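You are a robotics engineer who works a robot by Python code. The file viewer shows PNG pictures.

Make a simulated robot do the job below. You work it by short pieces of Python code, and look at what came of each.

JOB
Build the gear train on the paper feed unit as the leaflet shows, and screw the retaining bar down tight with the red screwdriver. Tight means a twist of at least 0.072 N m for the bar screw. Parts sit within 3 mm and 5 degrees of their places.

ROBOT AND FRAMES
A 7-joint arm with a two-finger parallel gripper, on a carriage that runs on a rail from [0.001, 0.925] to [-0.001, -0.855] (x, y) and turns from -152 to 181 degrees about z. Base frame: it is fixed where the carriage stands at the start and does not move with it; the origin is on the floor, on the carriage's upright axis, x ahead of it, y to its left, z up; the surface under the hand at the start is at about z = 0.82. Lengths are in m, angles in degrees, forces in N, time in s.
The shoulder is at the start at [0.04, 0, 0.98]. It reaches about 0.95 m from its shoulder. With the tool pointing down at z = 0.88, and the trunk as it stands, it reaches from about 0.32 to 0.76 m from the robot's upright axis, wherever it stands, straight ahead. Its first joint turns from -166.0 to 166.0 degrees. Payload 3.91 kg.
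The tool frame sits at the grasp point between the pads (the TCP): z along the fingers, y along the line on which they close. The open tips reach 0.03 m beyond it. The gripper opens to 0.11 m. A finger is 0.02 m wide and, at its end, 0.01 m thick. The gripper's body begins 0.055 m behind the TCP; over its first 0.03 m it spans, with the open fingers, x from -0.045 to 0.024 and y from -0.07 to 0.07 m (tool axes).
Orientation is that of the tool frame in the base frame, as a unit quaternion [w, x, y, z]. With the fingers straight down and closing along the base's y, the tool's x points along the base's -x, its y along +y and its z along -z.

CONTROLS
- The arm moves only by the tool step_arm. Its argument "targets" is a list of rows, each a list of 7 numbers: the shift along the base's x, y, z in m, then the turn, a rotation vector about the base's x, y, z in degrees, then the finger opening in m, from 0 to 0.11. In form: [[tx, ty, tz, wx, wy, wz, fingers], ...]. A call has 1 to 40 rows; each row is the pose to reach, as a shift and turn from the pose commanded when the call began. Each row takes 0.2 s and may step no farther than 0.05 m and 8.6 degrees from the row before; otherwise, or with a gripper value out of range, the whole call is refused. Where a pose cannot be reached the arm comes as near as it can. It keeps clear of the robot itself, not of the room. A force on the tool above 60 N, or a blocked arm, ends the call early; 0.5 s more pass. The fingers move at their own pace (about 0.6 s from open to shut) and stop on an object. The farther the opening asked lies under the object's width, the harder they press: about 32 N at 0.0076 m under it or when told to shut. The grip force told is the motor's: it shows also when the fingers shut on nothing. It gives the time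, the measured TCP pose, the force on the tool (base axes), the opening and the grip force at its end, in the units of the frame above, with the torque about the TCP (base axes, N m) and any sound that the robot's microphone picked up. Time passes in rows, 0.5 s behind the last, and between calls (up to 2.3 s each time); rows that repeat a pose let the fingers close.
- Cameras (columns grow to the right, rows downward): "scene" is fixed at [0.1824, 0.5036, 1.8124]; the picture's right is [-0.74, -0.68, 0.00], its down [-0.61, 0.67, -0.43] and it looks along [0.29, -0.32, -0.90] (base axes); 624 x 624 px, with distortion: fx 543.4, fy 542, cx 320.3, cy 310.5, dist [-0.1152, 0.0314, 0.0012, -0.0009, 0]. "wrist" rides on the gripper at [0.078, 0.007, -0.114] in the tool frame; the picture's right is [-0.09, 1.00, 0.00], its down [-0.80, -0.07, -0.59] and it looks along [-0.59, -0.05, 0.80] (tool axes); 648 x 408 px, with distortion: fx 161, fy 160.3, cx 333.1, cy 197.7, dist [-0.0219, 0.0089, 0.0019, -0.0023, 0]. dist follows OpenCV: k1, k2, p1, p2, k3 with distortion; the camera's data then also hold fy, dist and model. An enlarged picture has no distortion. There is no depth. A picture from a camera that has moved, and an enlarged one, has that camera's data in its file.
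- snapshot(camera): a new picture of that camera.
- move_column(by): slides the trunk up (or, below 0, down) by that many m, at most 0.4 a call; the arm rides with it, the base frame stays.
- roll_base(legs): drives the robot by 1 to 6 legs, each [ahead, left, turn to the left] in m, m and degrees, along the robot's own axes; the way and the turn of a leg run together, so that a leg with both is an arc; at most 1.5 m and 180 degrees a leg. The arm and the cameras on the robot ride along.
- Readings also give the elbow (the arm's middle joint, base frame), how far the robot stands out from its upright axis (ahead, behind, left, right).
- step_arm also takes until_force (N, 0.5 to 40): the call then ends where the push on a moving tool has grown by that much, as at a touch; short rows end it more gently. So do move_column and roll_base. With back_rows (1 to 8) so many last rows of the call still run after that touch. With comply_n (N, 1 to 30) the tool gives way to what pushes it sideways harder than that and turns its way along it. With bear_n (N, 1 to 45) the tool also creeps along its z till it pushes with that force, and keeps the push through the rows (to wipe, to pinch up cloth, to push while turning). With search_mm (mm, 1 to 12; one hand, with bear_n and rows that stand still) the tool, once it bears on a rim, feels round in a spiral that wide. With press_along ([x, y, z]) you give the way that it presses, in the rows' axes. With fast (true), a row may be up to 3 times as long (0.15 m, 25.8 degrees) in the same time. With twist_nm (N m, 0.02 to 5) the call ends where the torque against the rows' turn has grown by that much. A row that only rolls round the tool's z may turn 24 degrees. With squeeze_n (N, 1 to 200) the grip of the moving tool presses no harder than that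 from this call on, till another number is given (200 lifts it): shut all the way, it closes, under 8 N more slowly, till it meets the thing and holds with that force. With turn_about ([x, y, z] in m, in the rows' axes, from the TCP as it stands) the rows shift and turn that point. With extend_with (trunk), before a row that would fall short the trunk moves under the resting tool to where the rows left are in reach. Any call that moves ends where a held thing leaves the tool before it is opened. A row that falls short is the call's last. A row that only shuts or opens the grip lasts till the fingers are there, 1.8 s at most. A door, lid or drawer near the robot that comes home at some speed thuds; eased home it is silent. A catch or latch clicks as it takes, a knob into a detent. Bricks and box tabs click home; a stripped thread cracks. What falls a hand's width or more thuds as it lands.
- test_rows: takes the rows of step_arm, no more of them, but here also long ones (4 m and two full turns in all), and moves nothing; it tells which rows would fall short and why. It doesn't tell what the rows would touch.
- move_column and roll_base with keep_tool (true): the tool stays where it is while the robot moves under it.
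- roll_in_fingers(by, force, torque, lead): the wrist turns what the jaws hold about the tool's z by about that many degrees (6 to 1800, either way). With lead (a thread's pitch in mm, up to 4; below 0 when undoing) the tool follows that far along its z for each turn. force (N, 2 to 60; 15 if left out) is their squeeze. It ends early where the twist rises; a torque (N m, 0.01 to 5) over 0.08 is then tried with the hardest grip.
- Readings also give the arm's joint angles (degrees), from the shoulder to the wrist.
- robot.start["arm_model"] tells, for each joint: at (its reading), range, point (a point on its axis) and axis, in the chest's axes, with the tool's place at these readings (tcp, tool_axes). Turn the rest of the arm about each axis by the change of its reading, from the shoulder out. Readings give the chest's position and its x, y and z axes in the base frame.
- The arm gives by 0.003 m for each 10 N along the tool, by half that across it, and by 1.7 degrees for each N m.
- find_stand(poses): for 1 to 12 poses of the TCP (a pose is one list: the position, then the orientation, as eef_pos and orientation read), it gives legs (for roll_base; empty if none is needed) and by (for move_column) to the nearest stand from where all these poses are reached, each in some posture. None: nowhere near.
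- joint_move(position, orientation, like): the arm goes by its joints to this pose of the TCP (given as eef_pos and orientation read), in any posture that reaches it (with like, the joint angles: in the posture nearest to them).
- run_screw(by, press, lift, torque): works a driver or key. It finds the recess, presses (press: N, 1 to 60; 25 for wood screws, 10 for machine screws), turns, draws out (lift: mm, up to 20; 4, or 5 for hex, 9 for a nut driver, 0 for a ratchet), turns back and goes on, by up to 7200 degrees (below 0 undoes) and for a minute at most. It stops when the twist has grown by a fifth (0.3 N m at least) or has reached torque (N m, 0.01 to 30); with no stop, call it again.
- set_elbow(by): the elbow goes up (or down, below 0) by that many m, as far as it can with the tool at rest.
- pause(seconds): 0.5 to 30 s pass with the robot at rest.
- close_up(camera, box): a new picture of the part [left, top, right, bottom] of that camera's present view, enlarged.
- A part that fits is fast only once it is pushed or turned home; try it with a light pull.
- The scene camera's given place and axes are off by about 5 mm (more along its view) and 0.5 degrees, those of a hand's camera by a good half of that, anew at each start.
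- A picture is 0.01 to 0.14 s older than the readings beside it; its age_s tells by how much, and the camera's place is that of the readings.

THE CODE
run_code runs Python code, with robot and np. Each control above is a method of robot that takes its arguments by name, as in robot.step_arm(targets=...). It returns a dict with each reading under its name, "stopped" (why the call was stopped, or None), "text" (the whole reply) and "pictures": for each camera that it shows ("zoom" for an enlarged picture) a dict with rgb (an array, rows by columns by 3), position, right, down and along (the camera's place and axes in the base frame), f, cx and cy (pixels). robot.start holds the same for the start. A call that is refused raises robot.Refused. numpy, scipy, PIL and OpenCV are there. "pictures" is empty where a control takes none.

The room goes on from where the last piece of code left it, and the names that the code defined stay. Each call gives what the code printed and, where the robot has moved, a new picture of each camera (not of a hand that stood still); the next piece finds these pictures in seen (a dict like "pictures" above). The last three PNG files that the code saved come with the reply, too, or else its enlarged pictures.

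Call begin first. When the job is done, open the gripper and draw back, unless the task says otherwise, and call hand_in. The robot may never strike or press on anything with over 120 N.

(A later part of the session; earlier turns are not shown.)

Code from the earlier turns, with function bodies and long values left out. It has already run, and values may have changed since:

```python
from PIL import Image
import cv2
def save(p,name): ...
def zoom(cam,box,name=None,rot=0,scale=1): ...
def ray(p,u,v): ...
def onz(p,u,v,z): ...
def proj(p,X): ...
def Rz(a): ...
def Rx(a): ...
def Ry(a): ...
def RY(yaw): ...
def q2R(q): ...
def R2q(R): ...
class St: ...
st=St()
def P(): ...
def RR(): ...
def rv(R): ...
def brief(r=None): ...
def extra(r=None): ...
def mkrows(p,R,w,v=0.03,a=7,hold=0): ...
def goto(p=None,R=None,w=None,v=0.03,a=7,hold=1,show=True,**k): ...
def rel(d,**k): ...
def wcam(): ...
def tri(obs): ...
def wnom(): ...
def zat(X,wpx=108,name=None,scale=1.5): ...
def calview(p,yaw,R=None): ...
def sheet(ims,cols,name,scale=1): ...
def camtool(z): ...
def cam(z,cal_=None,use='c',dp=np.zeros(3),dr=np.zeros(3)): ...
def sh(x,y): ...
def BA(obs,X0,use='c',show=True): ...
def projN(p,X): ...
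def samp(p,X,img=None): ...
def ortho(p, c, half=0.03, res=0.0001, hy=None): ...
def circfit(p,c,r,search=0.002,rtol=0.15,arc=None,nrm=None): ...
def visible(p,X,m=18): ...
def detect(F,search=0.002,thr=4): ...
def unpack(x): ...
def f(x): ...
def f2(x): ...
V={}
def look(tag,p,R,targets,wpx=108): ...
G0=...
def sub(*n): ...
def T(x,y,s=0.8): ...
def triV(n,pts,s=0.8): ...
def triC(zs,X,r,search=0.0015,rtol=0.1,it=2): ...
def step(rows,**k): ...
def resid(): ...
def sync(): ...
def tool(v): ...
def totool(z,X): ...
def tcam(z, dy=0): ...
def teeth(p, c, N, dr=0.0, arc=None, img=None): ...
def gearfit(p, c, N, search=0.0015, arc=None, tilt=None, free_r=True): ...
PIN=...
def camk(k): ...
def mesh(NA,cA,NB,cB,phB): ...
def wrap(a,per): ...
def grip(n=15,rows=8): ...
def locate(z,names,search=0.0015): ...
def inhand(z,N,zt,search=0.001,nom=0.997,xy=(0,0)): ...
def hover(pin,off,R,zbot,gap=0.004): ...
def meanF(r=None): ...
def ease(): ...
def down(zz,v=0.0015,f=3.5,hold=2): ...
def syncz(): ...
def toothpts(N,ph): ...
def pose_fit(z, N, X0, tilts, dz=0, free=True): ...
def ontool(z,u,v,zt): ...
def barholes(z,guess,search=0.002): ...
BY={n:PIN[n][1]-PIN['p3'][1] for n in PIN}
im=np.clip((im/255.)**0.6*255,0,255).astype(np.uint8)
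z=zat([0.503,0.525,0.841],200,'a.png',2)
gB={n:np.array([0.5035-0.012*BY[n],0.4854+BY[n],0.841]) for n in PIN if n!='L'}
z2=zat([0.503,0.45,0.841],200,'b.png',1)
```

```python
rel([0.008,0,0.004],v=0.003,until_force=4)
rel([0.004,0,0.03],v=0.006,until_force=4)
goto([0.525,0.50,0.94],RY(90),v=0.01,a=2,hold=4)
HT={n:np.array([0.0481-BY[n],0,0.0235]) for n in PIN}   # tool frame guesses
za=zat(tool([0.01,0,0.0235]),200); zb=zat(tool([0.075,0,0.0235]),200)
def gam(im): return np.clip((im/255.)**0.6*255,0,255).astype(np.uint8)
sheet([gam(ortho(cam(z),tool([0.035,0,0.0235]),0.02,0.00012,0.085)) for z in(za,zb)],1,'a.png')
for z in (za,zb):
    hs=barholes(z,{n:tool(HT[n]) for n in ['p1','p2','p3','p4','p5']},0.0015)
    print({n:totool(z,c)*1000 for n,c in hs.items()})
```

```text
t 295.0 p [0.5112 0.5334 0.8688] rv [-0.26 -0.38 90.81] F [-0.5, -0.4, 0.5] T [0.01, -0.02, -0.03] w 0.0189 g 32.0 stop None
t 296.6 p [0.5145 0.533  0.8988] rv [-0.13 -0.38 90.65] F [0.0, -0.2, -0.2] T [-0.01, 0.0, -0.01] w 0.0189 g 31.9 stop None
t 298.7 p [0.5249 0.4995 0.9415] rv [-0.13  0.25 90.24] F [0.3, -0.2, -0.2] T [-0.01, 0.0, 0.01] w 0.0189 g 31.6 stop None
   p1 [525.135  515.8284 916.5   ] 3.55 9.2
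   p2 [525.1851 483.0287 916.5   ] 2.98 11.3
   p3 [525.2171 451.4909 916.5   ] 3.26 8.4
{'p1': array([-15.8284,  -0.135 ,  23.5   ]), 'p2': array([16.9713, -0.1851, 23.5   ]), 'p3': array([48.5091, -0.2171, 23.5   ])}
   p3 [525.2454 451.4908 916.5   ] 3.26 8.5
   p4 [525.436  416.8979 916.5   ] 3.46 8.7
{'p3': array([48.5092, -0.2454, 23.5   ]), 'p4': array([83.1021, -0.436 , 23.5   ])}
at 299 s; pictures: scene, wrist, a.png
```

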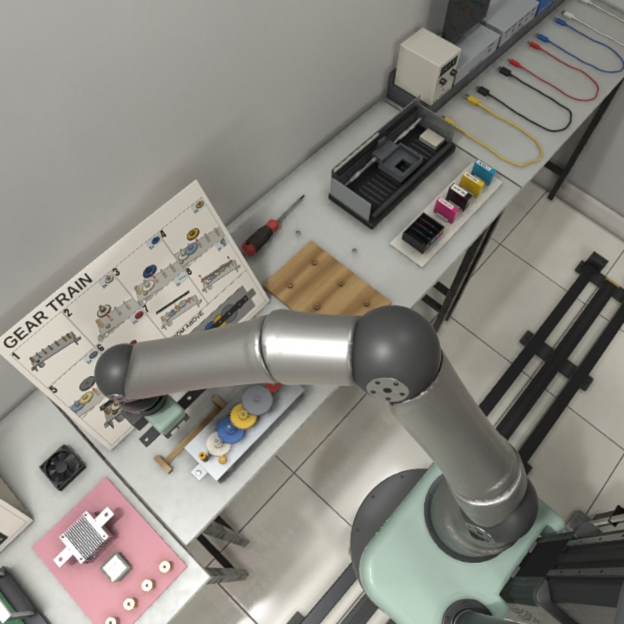

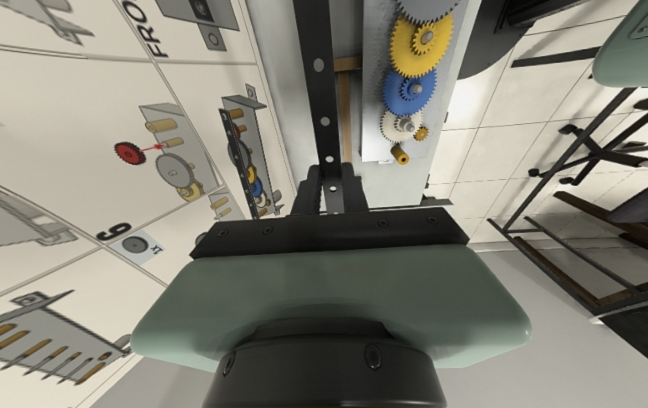

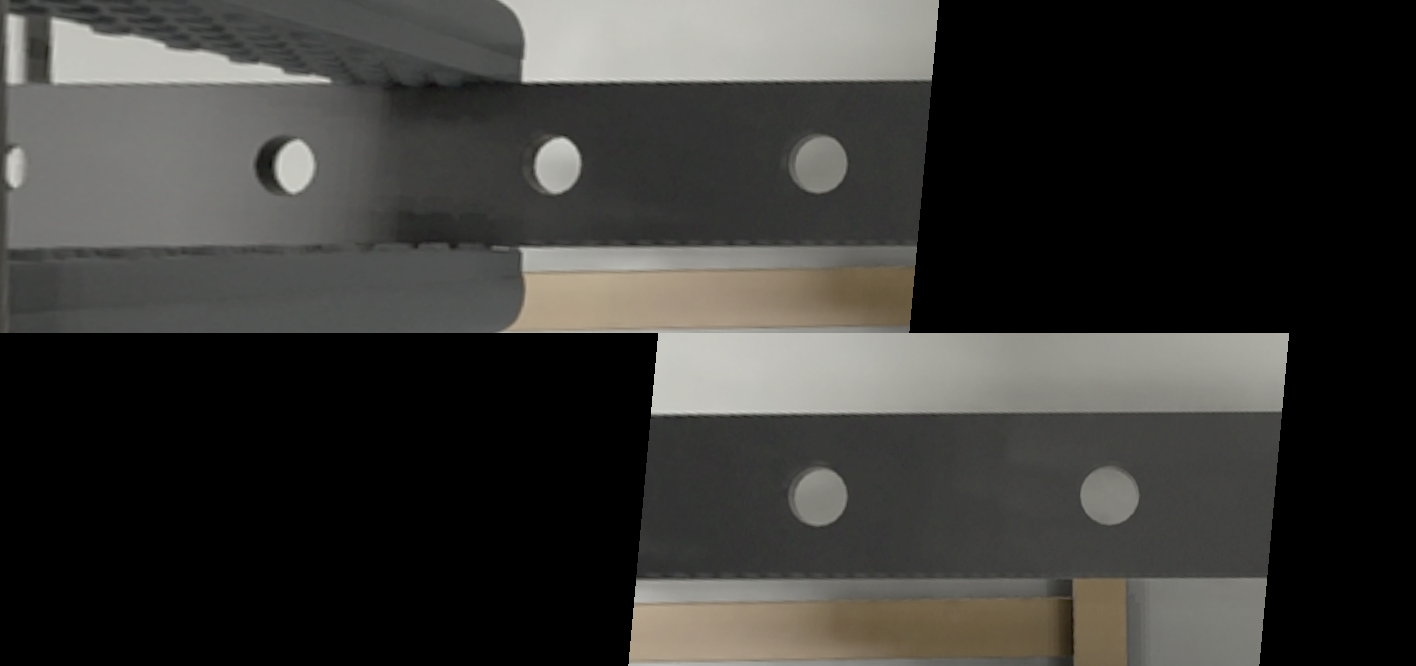

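```python
Rb=RY(89.75)
pb=PIN['p3']-Rb@np.array([0.04815,-0.0003,0.0265])
goto(pb+[0,0,0.018],Rb,v=0.012,hold=1)
goto(pb+[0,0,0.003],Rb,v=0.004,hold=5,until_force=3)
za=zat(tool([0.0,0,0.0235]),130); zb=zat(tool([0.065,0,0.0235]),170)
sheet([gam(za['rgb']),gam(zb['rgb'])],2,'a.png')
print(locate(za,['p1','p2'],0.001)); print(locate(zb,['p3','p4'],0.001))
sheet([gam(ortho(cam(z),np.r_[tool([0.035,0,0])[:2],0.8923],0.012,0.0001,0.06)) for z in(za,zb)],1,'b.png')
```

```text
t 300.8 p [0.446  0.4538 0.9379] rv [-0.13 -0.13 89.68] F [-0.8, 0.0, -1.0] T [0.0, 0.01, 0.0] w 0.0189 g 32.1 stop None
t 302.7 p [0.4447 0.4542 0.9209] rv [-0.13  0.   89.51] F [-0.2, -0.6, -0.1] T [0.03, -0.01, 0.03] w 0.0189 g 32.6 stop None
   p1 [-0.2   0.08] 1.56 4.1
   p2 [0.04 0.64] 1.74 7.1
[0.     0.0006 0.    ]
   p3 [0.13 0.82] 1.8 6.1
   p4 [1.31 0.29] 1.7 5.2
[0.0007 0.0006 0.    ]
at 303 s; pictures: scene, wrist, a.png, b.png
```

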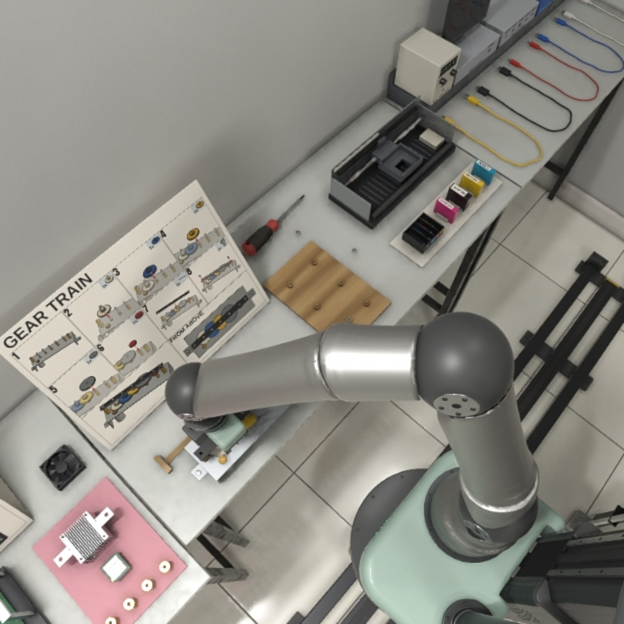

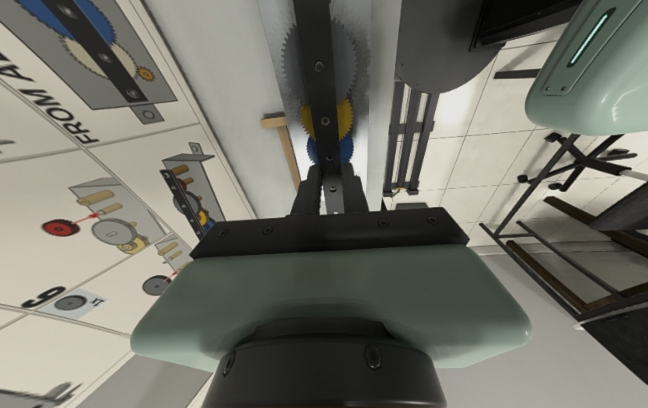

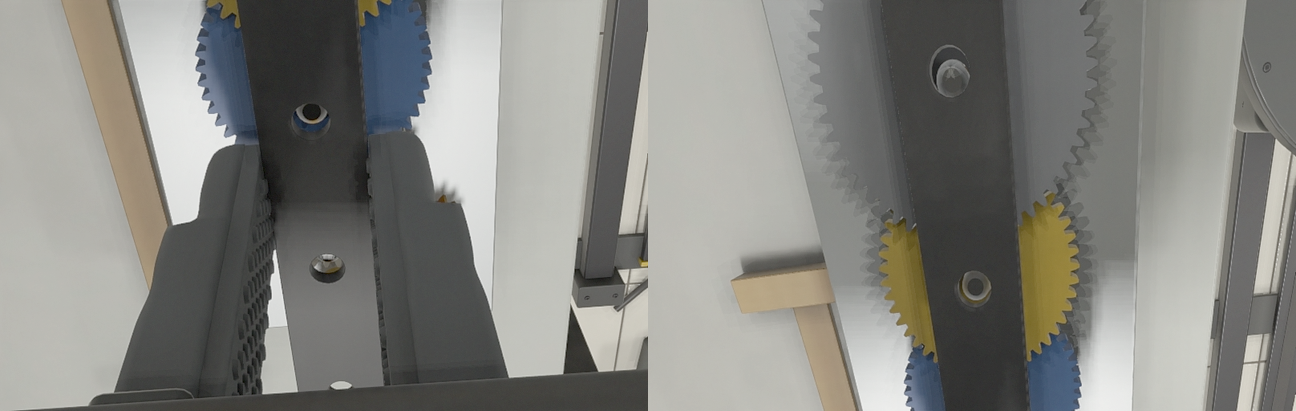

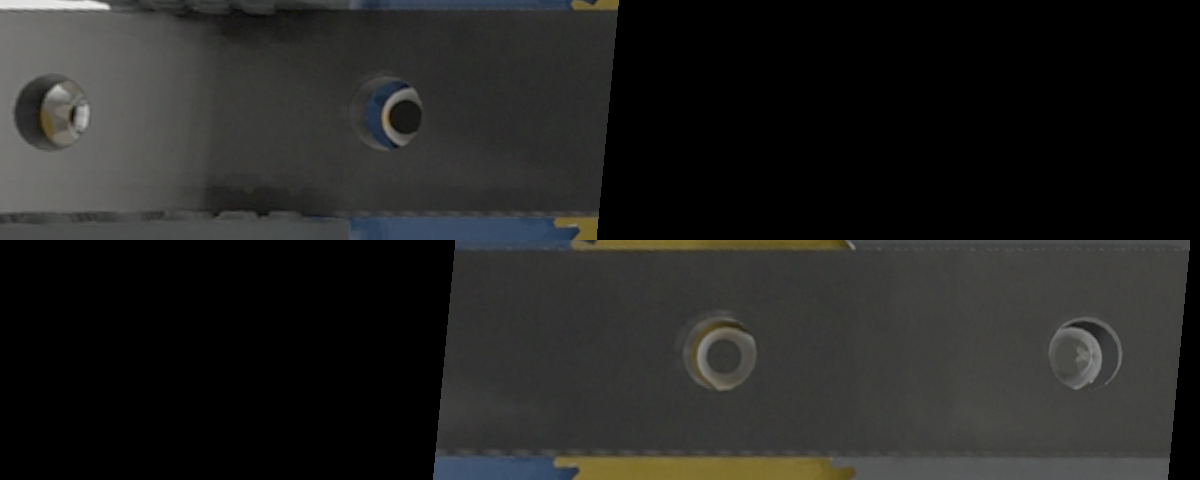

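```python
rel([0.0,0.0007,0],hold=2)
down(0.9085,0.0008,3)
za=zat(tool([0.0,0,0.0235]),130); zb=zat(tool([0.065,0,0.0235]),170)
sheet([gam(za['rgb']),gam(zb['rgb'])],2,'a.png')
zoom('scene',[180,360,310,490],'b.png',0,1.3)
```

```text
t 303.4 p [0.4467 0.454  0.9214] rv [-0.13  0.   89.51] F [-0.9, 0.1, -1.4] T [0.01, 0.01, 0.01] w 0.0189 g 31.8 stop None
t 307.1 p [0.445  0.454  0.9133] rv [-0.13  0.   89.51] F [1.4, -0.8, 0.1] T [0.09, 0.0, 0.03] w 0.0189 g 32.0 stop stopped in row 16: the force on the tool changed by as much as was asked; the commanded pose now lies on the row's line, as far along as the tool got
at 307 s; pictures: scene, wrist, a.png, b.png
```

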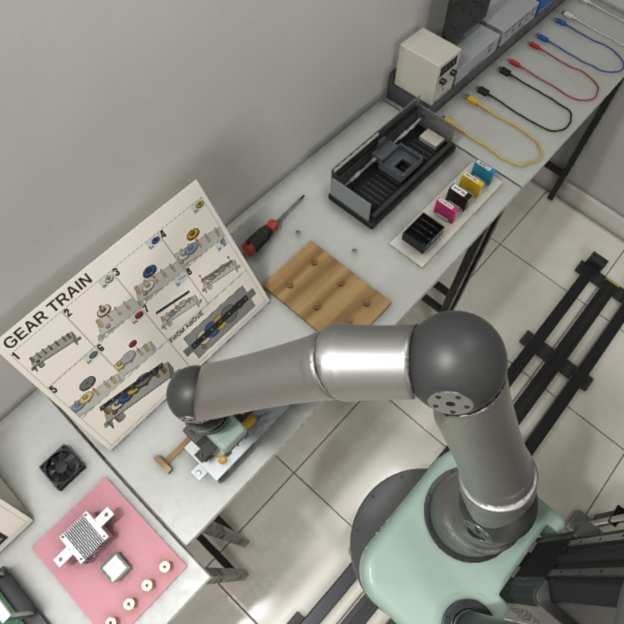

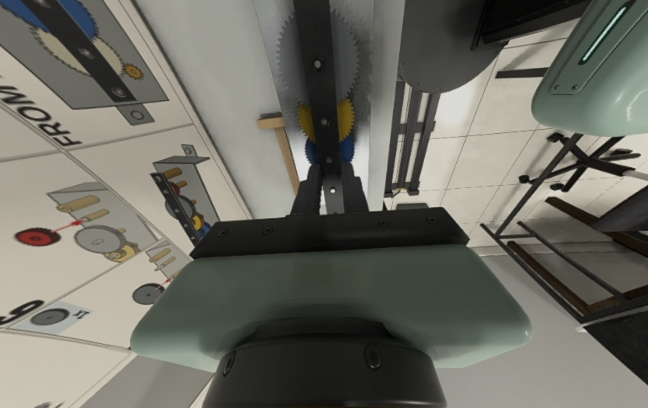

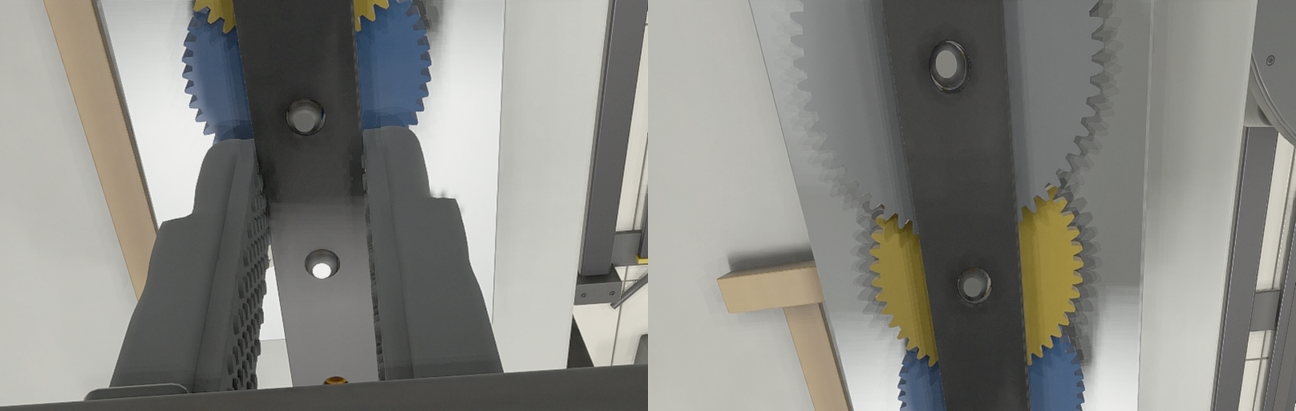

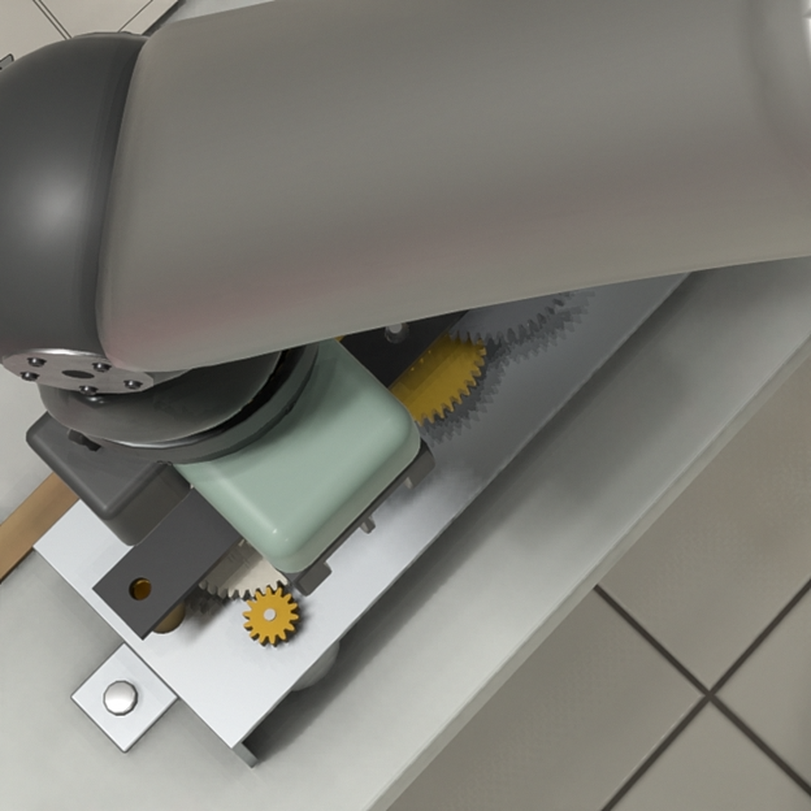

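```python
goto(w=0.028,hold=4)
rel([0,0,0.015],v=0.005,show=False); rel([0,0,0.02],v=0.01,show=False)
goto([0.445,0.42,0.945],RY(90),show=False); goto([0.445,0.39,0.94],RY(90),show=False); goto([0.445,0.385,0.94],RY(90),hold=4)
syncz()
zR=zat(PIN['R']+[0,0.006,0],108)
goto([0.445,0.43,0.945],RY(0),show=False)
goto([0.445,0.43,0.94],RY(-90),hold=4)
zL=zat(PIN['L']-[0,0.006,0],108)
goto([0.40,0.41,0.95],RY(0),show=False)
goto([0.42,0.406,0.93],Ry(-35)@RY(0),hold=4)
zs1=zat(PIN['L']-[0,0.03,0],130); zs2=zat(PIN['R']+[0,0.03,0],130)
sheet([gam(z['rgb']) for z in (zR,zL,zs2,zs1)],2,'a.png')
```

```text
t 308.5 p [0.445  0.454  0.9133] rv [-0.13  0.   89.51] F [-0.1, -0.7, -1.1] T [0.05, -0.02, 0.01] w 0.0276 g 0.1 stop None
t 313.7 p [0.4452 0.3844 0.9403] rv [ 0.    0.   90.16] F [-0.3, 1.0, 0.4] T [-0.03, 0.01, 0.04] w 0.0276 g 0.2 stop None
syncz -0.37 6
t 320.1 p [0.4461 0.4304 0.9398] rv [ -0.25   0.13 -89.84] F [0.3, -1.1, 0.4] T [0.01, 0.0, 0.0] w 0.0276 g 0.0 stop None
t 325.1 p [0.4201 0.4057 0.9305] rv [ -0.12 -35.02   0.23] F [-0.2, 0.6, 0.3] T [-0.01, -0.01, -0.04] w 0.0276 g 0.1 stop None
at 325 s; pictures: scene, wrist, a.png
```

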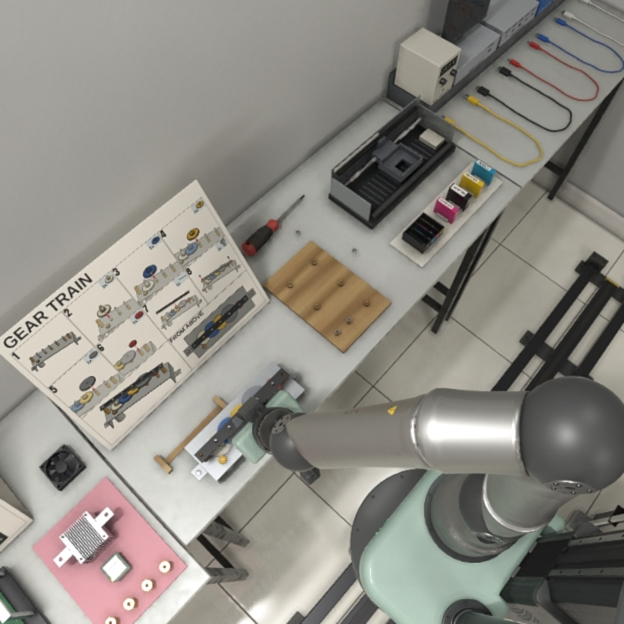

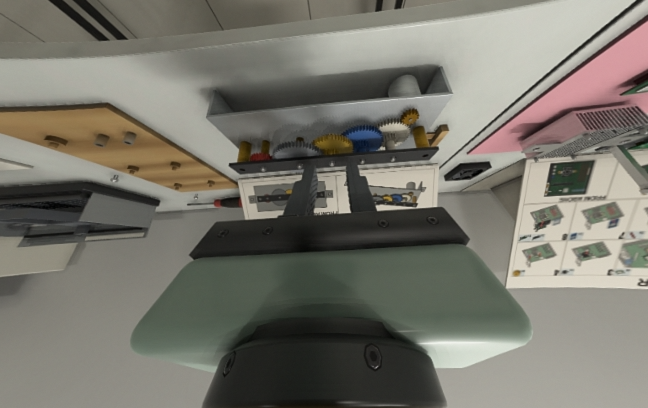

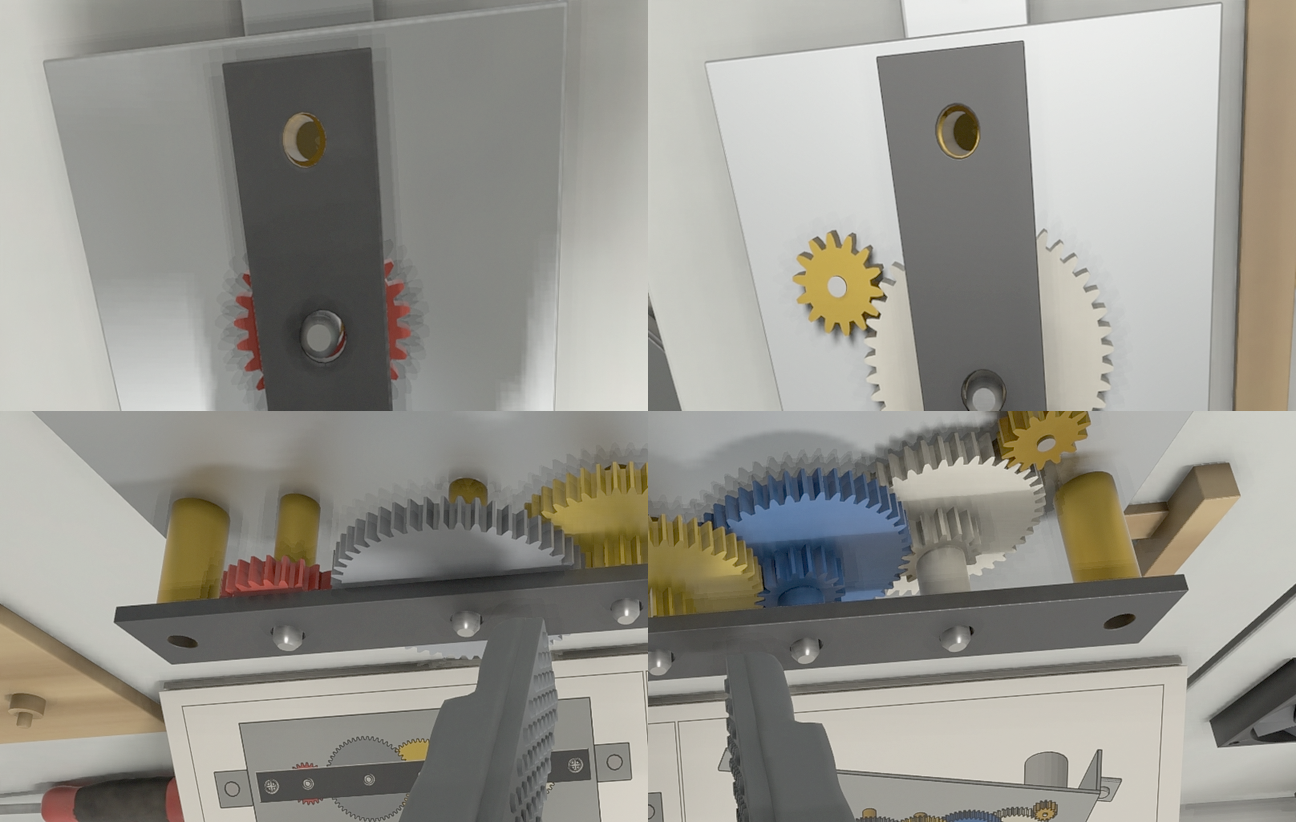

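```python
print('L',tri([(cam(zL),)+T(957,130,1),(cam(zs1),)+T(1119,621,1)]))
print('R',tri([(cam(zR),)+T(304,139,1),(cam(zs2),)+T(182,641,1)]))
print('p1',tri([(cam(zL),)+T(983,394,1),(cam(zs1),)+T(957,645,1)]))
print('p5',tri([(cam(zR),)+T(320,337,1),(cam(zs2),)+T(284,645,1)]))
ims=[]
for z,n in((zL,'L'),(zR,'R')):
    im=gam(ortho(cam(z),np.r_[PIN[n][:2],0.8852],0.006,0.00002)); cv2.circle(im,(300,300),125,(255,0,0),1); ims.append(im)
    print(circfit(cam(z),np.r_[PIN[n][:2],0.8882],0.003,0.001,0.1))
print(locate(zR,['p5'],0.001))
sheet(ims,2,'a.png')
```

```text
L (array([0.445 , 0.5046, 0.8901]), [0.26, 0.26])
R (array([0.4446, 0.3078, 0.8893]), [0.1, 0.1])
p1 (array([0.445 , 0.4707, 0.8924]), [0.48, 0.48])
p5 (array([0.445 , 0.3313, 0.8923]), [0.29, 0.29])
(array([0.4448, 0.505 , 0.8882]), np.float64(0.002973708529087706), np.float64(7.902837544813356))
(array([0.4447, 0.3079, 0.8882]), np.float64(0.0029000000000000002), np.float64(5.74224428425346))
   p5 [0.44 0.52] 1.8 6.6
[0.0004 0.0005 0.    ]
at 325 s; pictures: a.png
```

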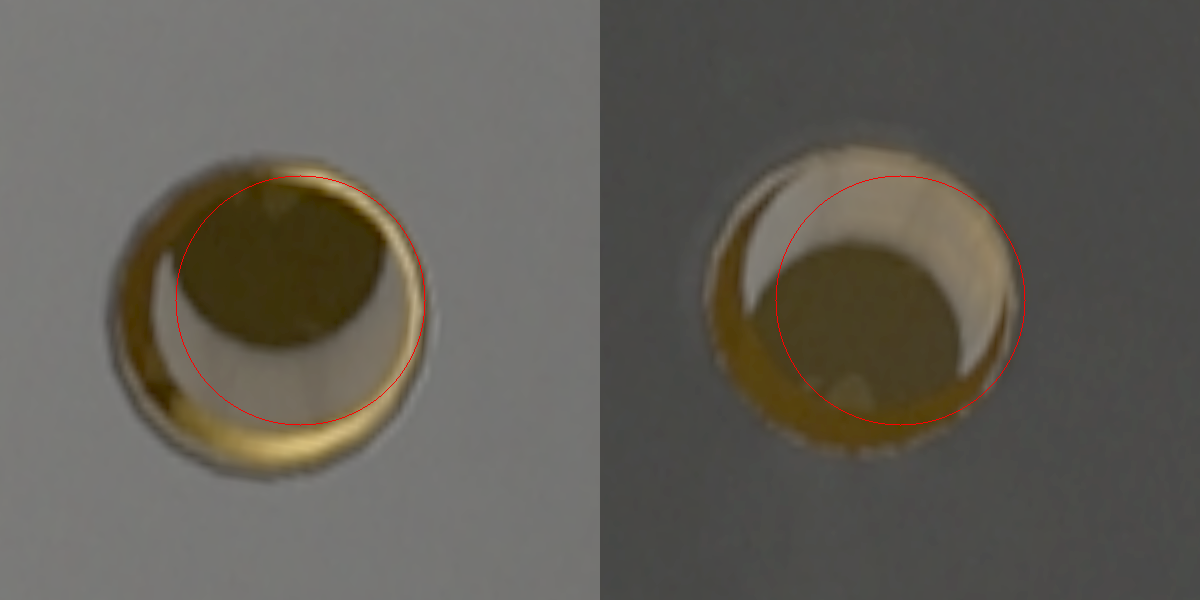

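```python
goto([0.44,0.38,0.97],RY(0),show=False)
def snap():
    w=wcam(); w['cp']=st.cp.copy(); w['cR']=st.cR.copy(); return w
G0['s1']=[0.6643,0.0367,0.826]; G0['s2']=[0.5422,-0.0114,0.826]; V['s1']=[]; V['s2']=[]
goto([0.50,0.05,0.97],RY(0),w=0.022,hold=3); wa=snap()
look('',[0.49,0.02,0.90],Ry(-35)@RY(0),sub('s2'),70)
look('',[0.56,0.02,0.93],RY(0),sub('s2'),70); wb=snap()
look('',[0.61,0.04,0.90],Ry(-35)@RY(0),sub('s1'),70)
look('',[0.67,0.04,0.93],RY(0),sub('s1'),70)
sheet([gam(z['rgb']) for z in V['s2']+V['s1']],2,'a.png')
sheet([wa['rgb'],wb['rgb']],1,'b.png',2)
```

```text
t 330.1 p [0.4997 0.0491 0.9705] rv [-0.11  0.    0.11] F [0.3, 0.5, -0.4] T [0.01, -0.02, 0.03] w 0.0218 g 0.1 stop None
t 332.0 p [0.4891 0.0196 0.9003] rv [ -0.23 -35.02   0.12] F [0.1, -0.3, 0.4] T [0.01, 0.0, 0.02] w 0.0218 g 0.0 stop None
t 333.9 p [0.56   0.02   0.9306] rv [-0.11  0.   -0.11] F [0.5, 1.0, -1.0] T [0.0, 0.0, 0.01] w 0.0218 g 0.0 stop None
t 335.8 p [0.6106 0.0395 0.9   ] rv [ -0.12 -35.02  -0.12] F [0.0, -0.4, -0.6] T [0.03, -0.02, -0.04] w 0.0218 g 0.1 stop None
t 337.7 p [0.6702 0.0401 0.9309] rv [-0.11  0.11  0.11] F [-0.1, -0.1, 0.2] T [-0.01, 0.03, -0.01] w 0.0218 g 0.1 stop None
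at 338 s; pictures: scene, wrist, a.png, b.png
```

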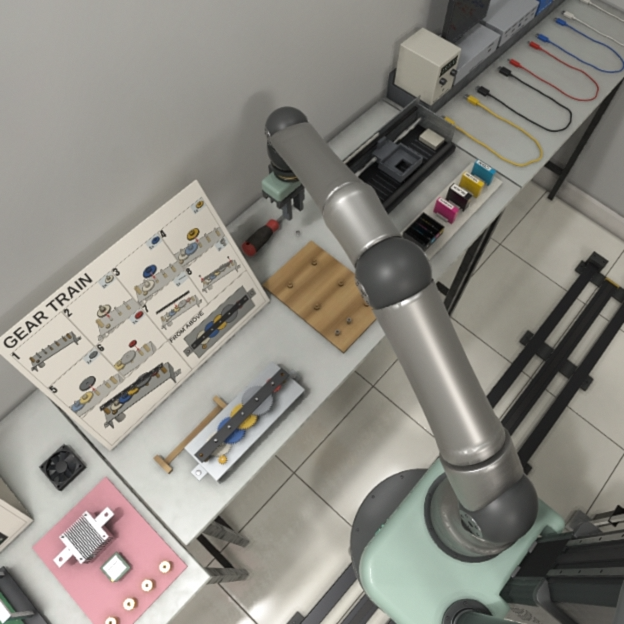

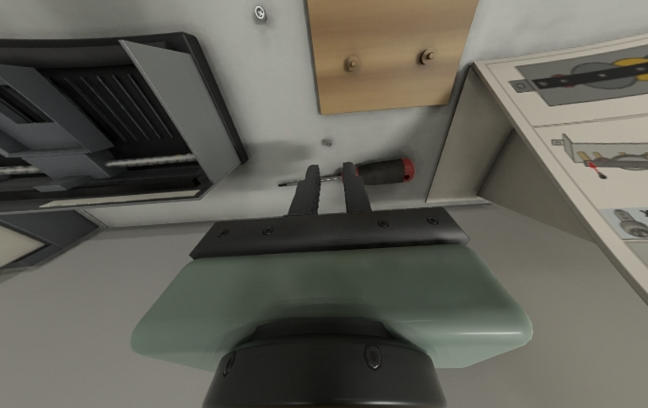

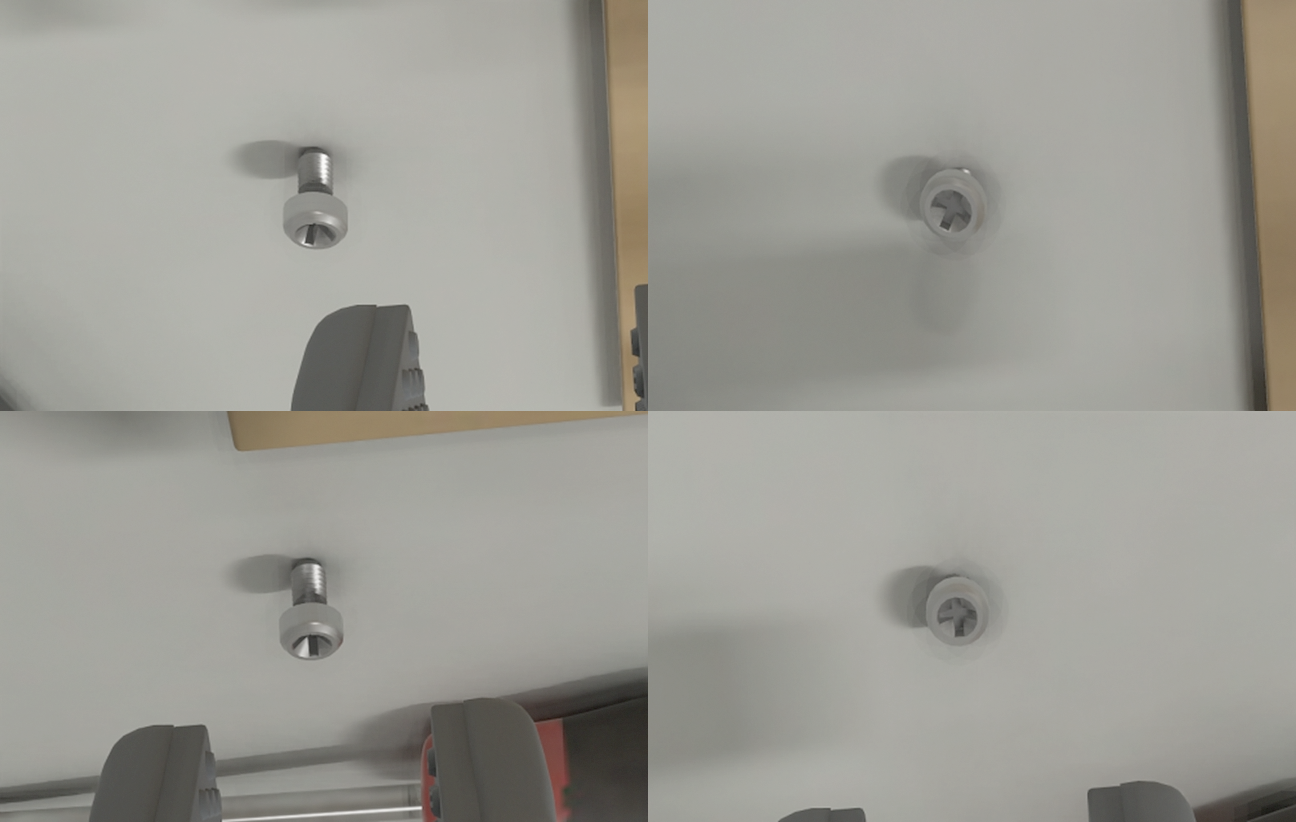

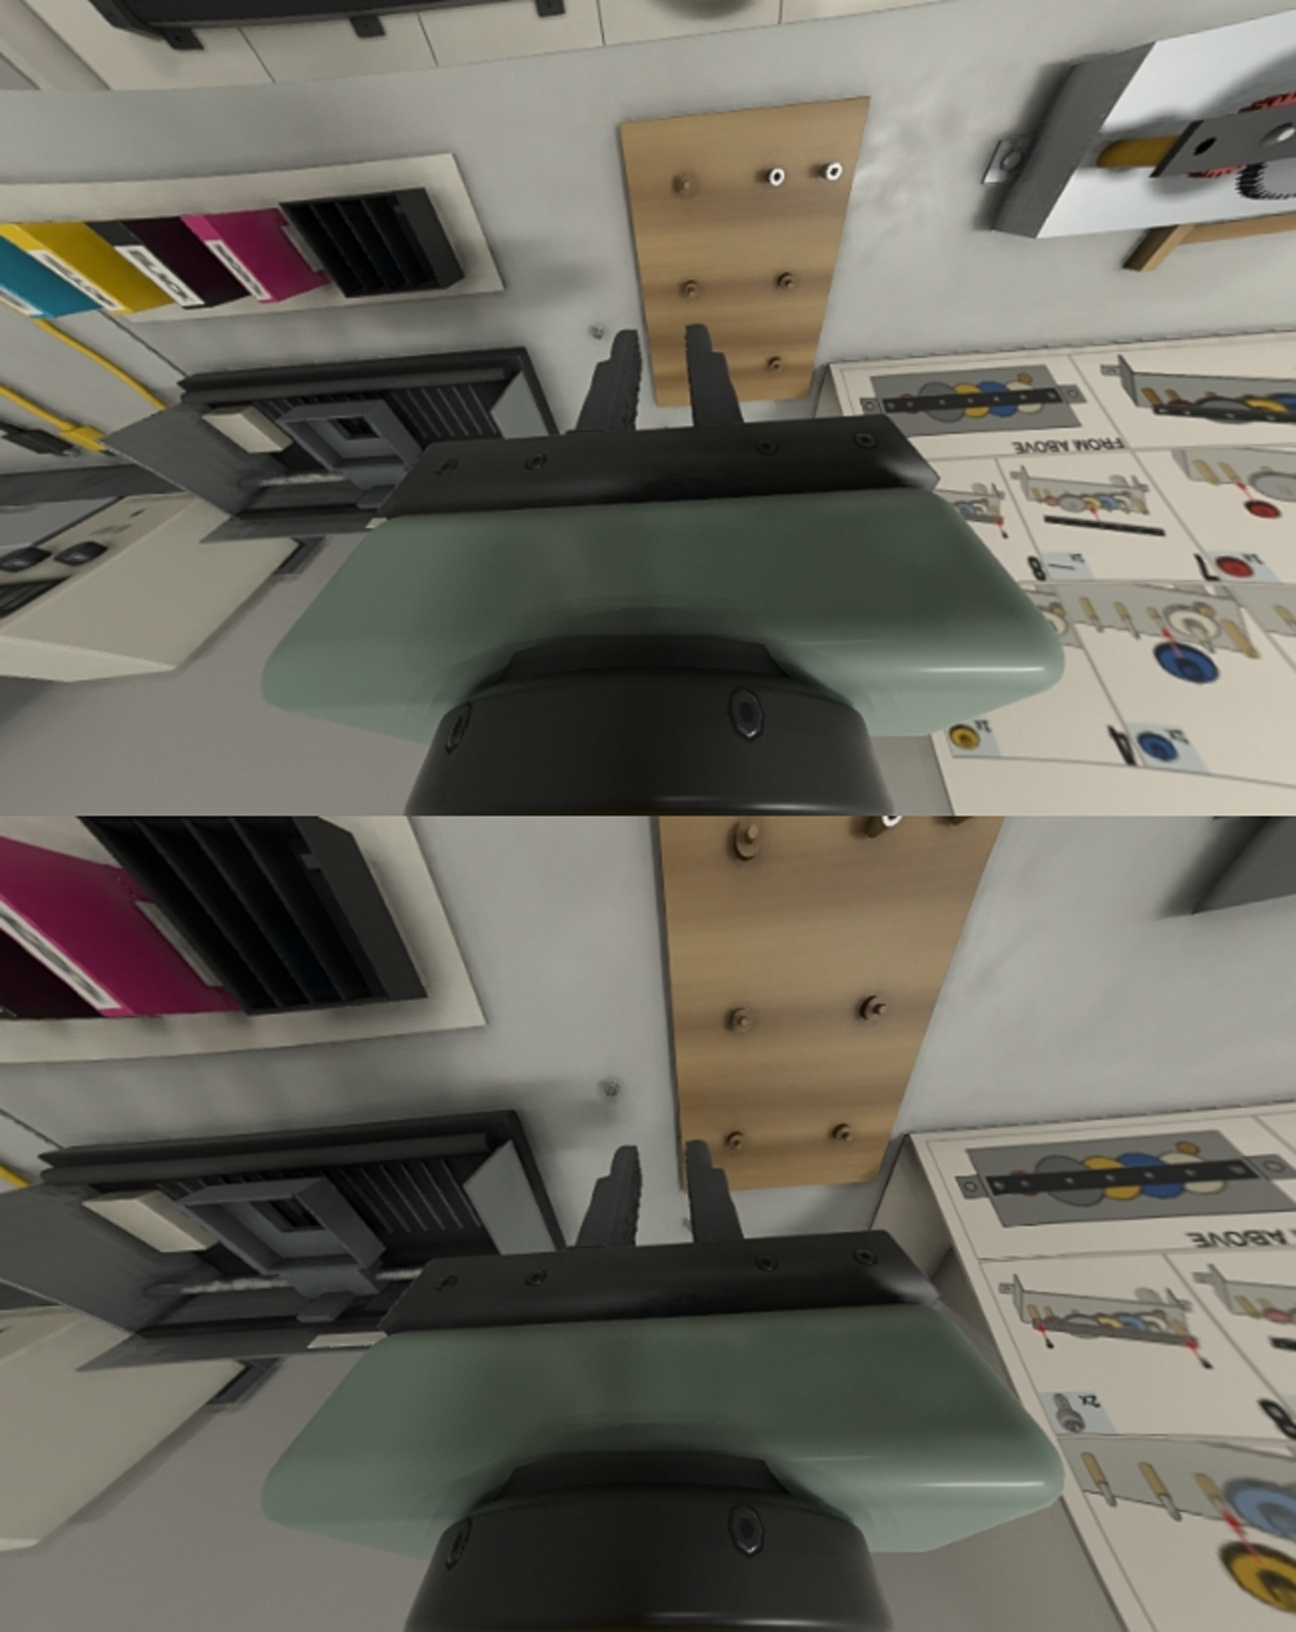

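```python
wc_=snap()
print('wall top',tri([(cam(wa),490/2,415/2),(cam(wb),463/2,(1183-816)/2),(cam(wc_),118,39)]))
print('tray corner',tri([(cam(wa),525/2,347/2),(cam(wb),514/2,(1110-816)/2)]))
Xs2,e=triV('s2',{0:(313,234),1:(951,211)},1); print(Xs2,e)
Xs1,e=triV('s1',{0:(311,645),1:(957,617)},1); print(Xs1,e)
def plane_img(p,c,u,v,hu,hv,res):
    a=(np.arange(int(2*hu/res))+.5)*res-hu; b=(np.arange(int(2*hv/res))+.5)*res-hv
    X=np.array(c)+a[None,:,None]*np.array(u,float)+b[:,None,None]*np.array(v,float)
    return np.nan_to_num(samp(p,X)).astype(np.uint8)
ims=[]
for n,X in(('s2',Xs2),('s1',Xs1)):
    ims.append(gam(plane_img(cam(V[n][0]),np.r_[X[:2],0.826],[0,-1,0],[0,0,-1],0.01,0.0125,0.00005)))
    ims.append(gam(ortho(cam(V[n][1]),X,0.0125,0.00005,0.01)))
sheet(ims,4,'a.png',0.9)
zoom('wrist',[265,135,425,215],'b.png',0,2)
```

```text
wall top (array([ 0.564 , -0.0832,  0.9017]), [1.42, 1.49, 0.53])
tray corner (array([ 0.5511, -0.0812,  0.8245]), [0.81, 0.81])
[ 0.5426 -0.0117  0.832 ] [0.16, 0.16]
[0.6631 0.0365 0.8329] [0.26, 0.26]
at 338 s; pictures: a.png, b.png
```

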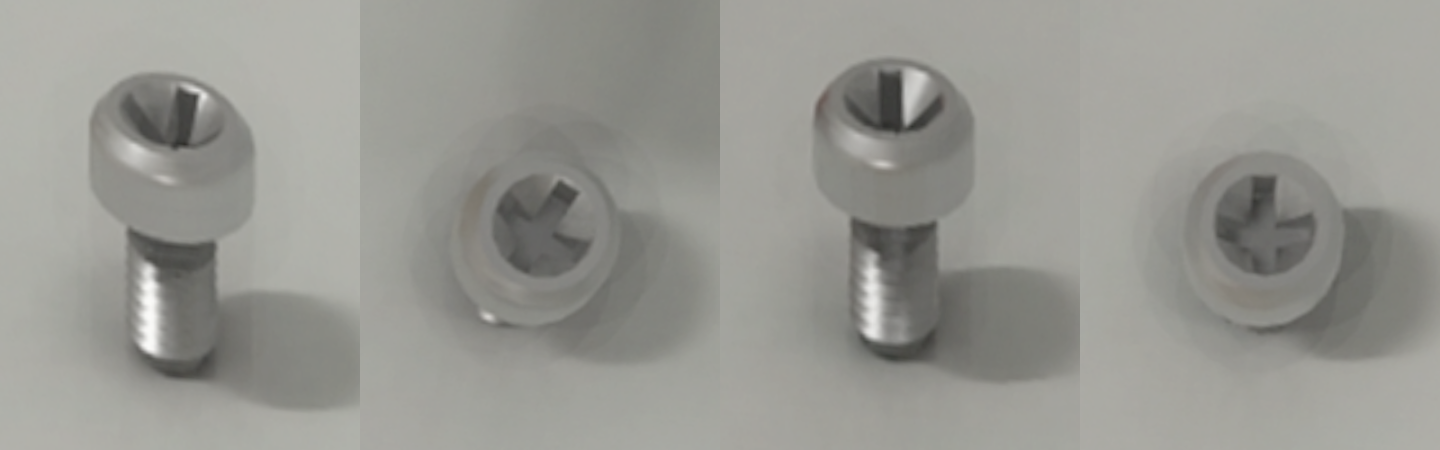

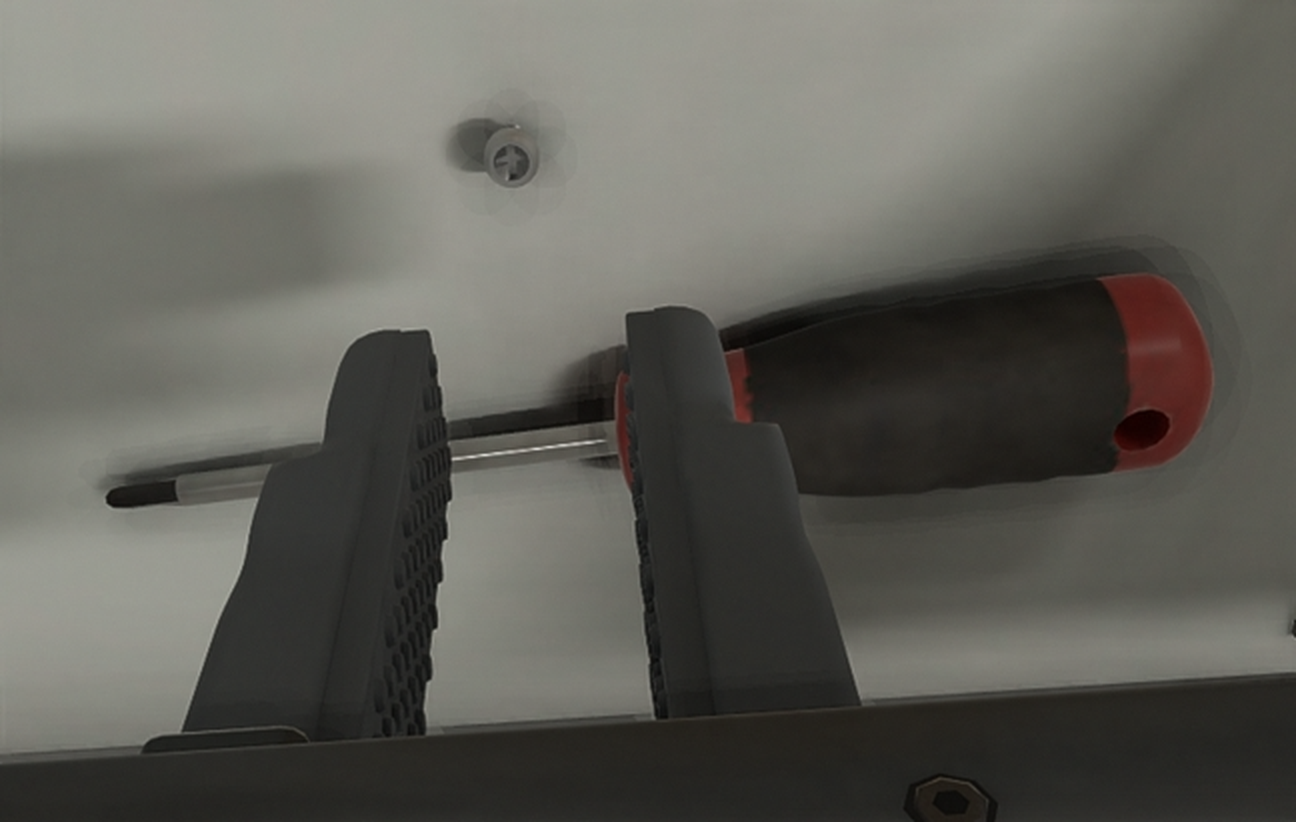

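```python
Xs1=np.array([0.6632,0.0365,0.833])
goto([Xs1[0],Xs1[1],0.89],RY(0),w=0.017,v=0.01,hold=1)
goto([Xs1[0],Xs1[1],0.869],RY(0),v=0.004,hold=5,until_force=3)
z=zat(Xs1,60,'a.png',1.5)
c=circfit(cam(z),Xs1,0.0028,0.0012,0.1); print(c,totool(z,c[0])*1000)
im=gam(ortho(cam(z),Xs1,0.01,0.00004)); cv2.circle(im,(250,250),70,(255,0,0),1); Image.fromarray(im).save('b.png'); resid()
```

```text
t 339.1 p [0.6628 0.0372 0.8886] rv [0.   0.11 0.  ] F [-0.1, 0.2, 1.1] T [0.0, -0.03, 0.0] w 0.0168 g 0.0 stop None
t 341.4 p [0.6637 0.0351 0.869 ] rv [-0.11  0.11  0.11] F [0.3, 0.0, -0.3] T [0.02, 0.02, -0.01] w 0.0168 g 0.2 stop None
(array([0.6632, 0.0362, 0.833 ]), np.float64(0.0028337477670583836), np.float64(4.323603431236662)) [-0.0386 -0.2807 36.    ]
resid n 18 [ 0.09 -0.33 -0.02 -0.09  0.02  0.01] sd [0.73 0.68 0.57 0.1  0.09 0.15]
at 341 s; pictures: scene, wrist, a.png, b.png
```

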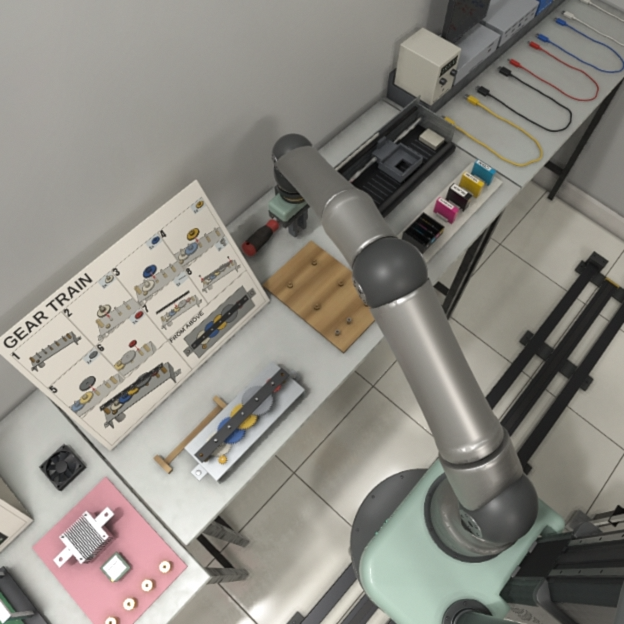

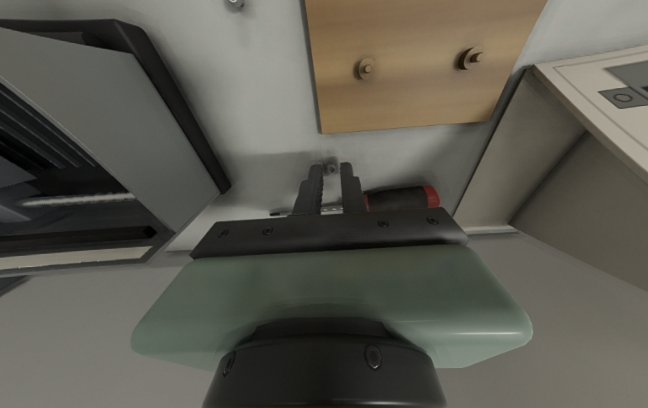

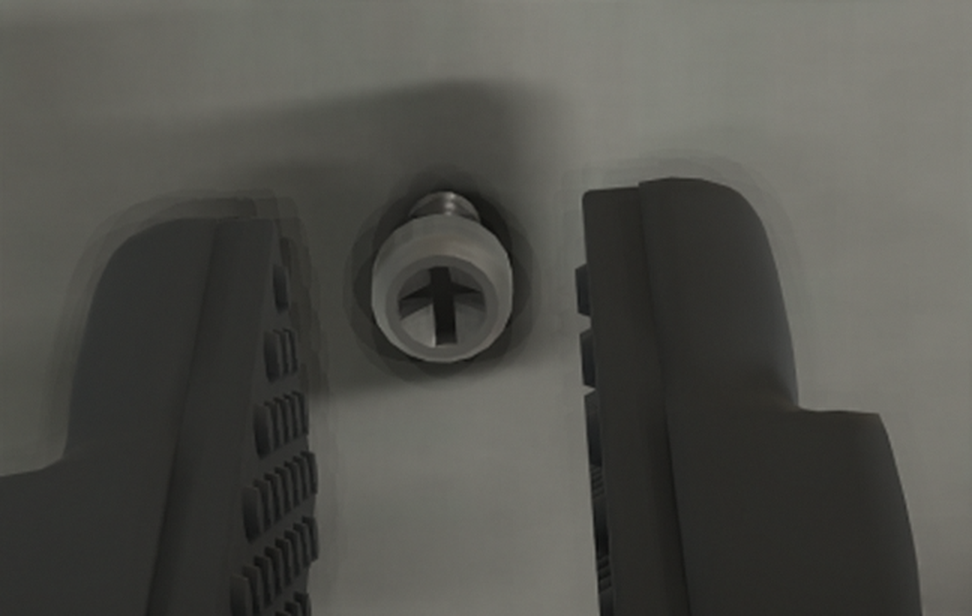

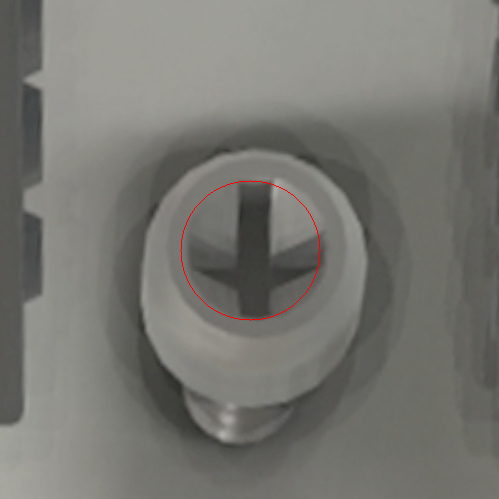

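```python
rel([0,-0.0001,0],hold=1,show=False)
down(0.8578,0.002,3,hold=4)
z=zat(Xs1,60); c=circfit(cam(z),Xs1,0.0028,0.0012,0.1); print(c,totool(z,c[0])*1000)
grip(14,10)
z1_=zat(Xs1,60)
rel([0,0,0.015],v=0.003)
goto([0.62,0.06,0.93],hold=3)
z2_=zat(tool([0,0,0.027]),60); c=circfit(cam(z2_),tool([0,0,0.0248]),0.0028,0.0012,0.1); print(c,totool(z2_,c[0])*1000)
sheet([gam(q['rgb']) for q in(z,z1_,z2_)],2,'a.png')
```

```text
t 344.1 p [0.664  0.0362 0.8578] rv [-0.11  0.11  0.11] F [0.5, -0.8, 0.4] T [-0.03, 0.02, -0.04] w 0.0168 g 0.2 stop None
(array([0.6634, 0.036 , 0.833 ]), np.float64(0.0028), np.float64(4.064351874967859)) [-0.1756 -0.4068 24.8   ]
t 346.9 p [0.664  0.0362 0.8578] rv [-0.11  0.11  0.11] F [-0.1, -0.3, 0.1] T [0.0, -0.01, 0.01] w 0.0082 g 17.3 stop None
t 348.5 p [0.6634 0.0365 0.8722] rv [-0.11  0.11  0.11] F [0.8, -0.2, 0.1] T [0.0, -0.01, 0.01] w 0.0082 g 17.6 stop None
t 349.7 p [0.6215 0.0594 0.9299] rv [-0.11  0.11  0.11] F [0.2, -0.6, -0.3] T [0.0, 0.05, 0.0] w 0.0082 g 16.5 stop None
(array([0.6211, 0.0605, 0.9052]), np.float64(0.003004758140314809), np.float64(3.9973489610612822)) [-1.1186  0.4977 24.8   ]
at 350 s; pictures: scene, wrist, a.png
```

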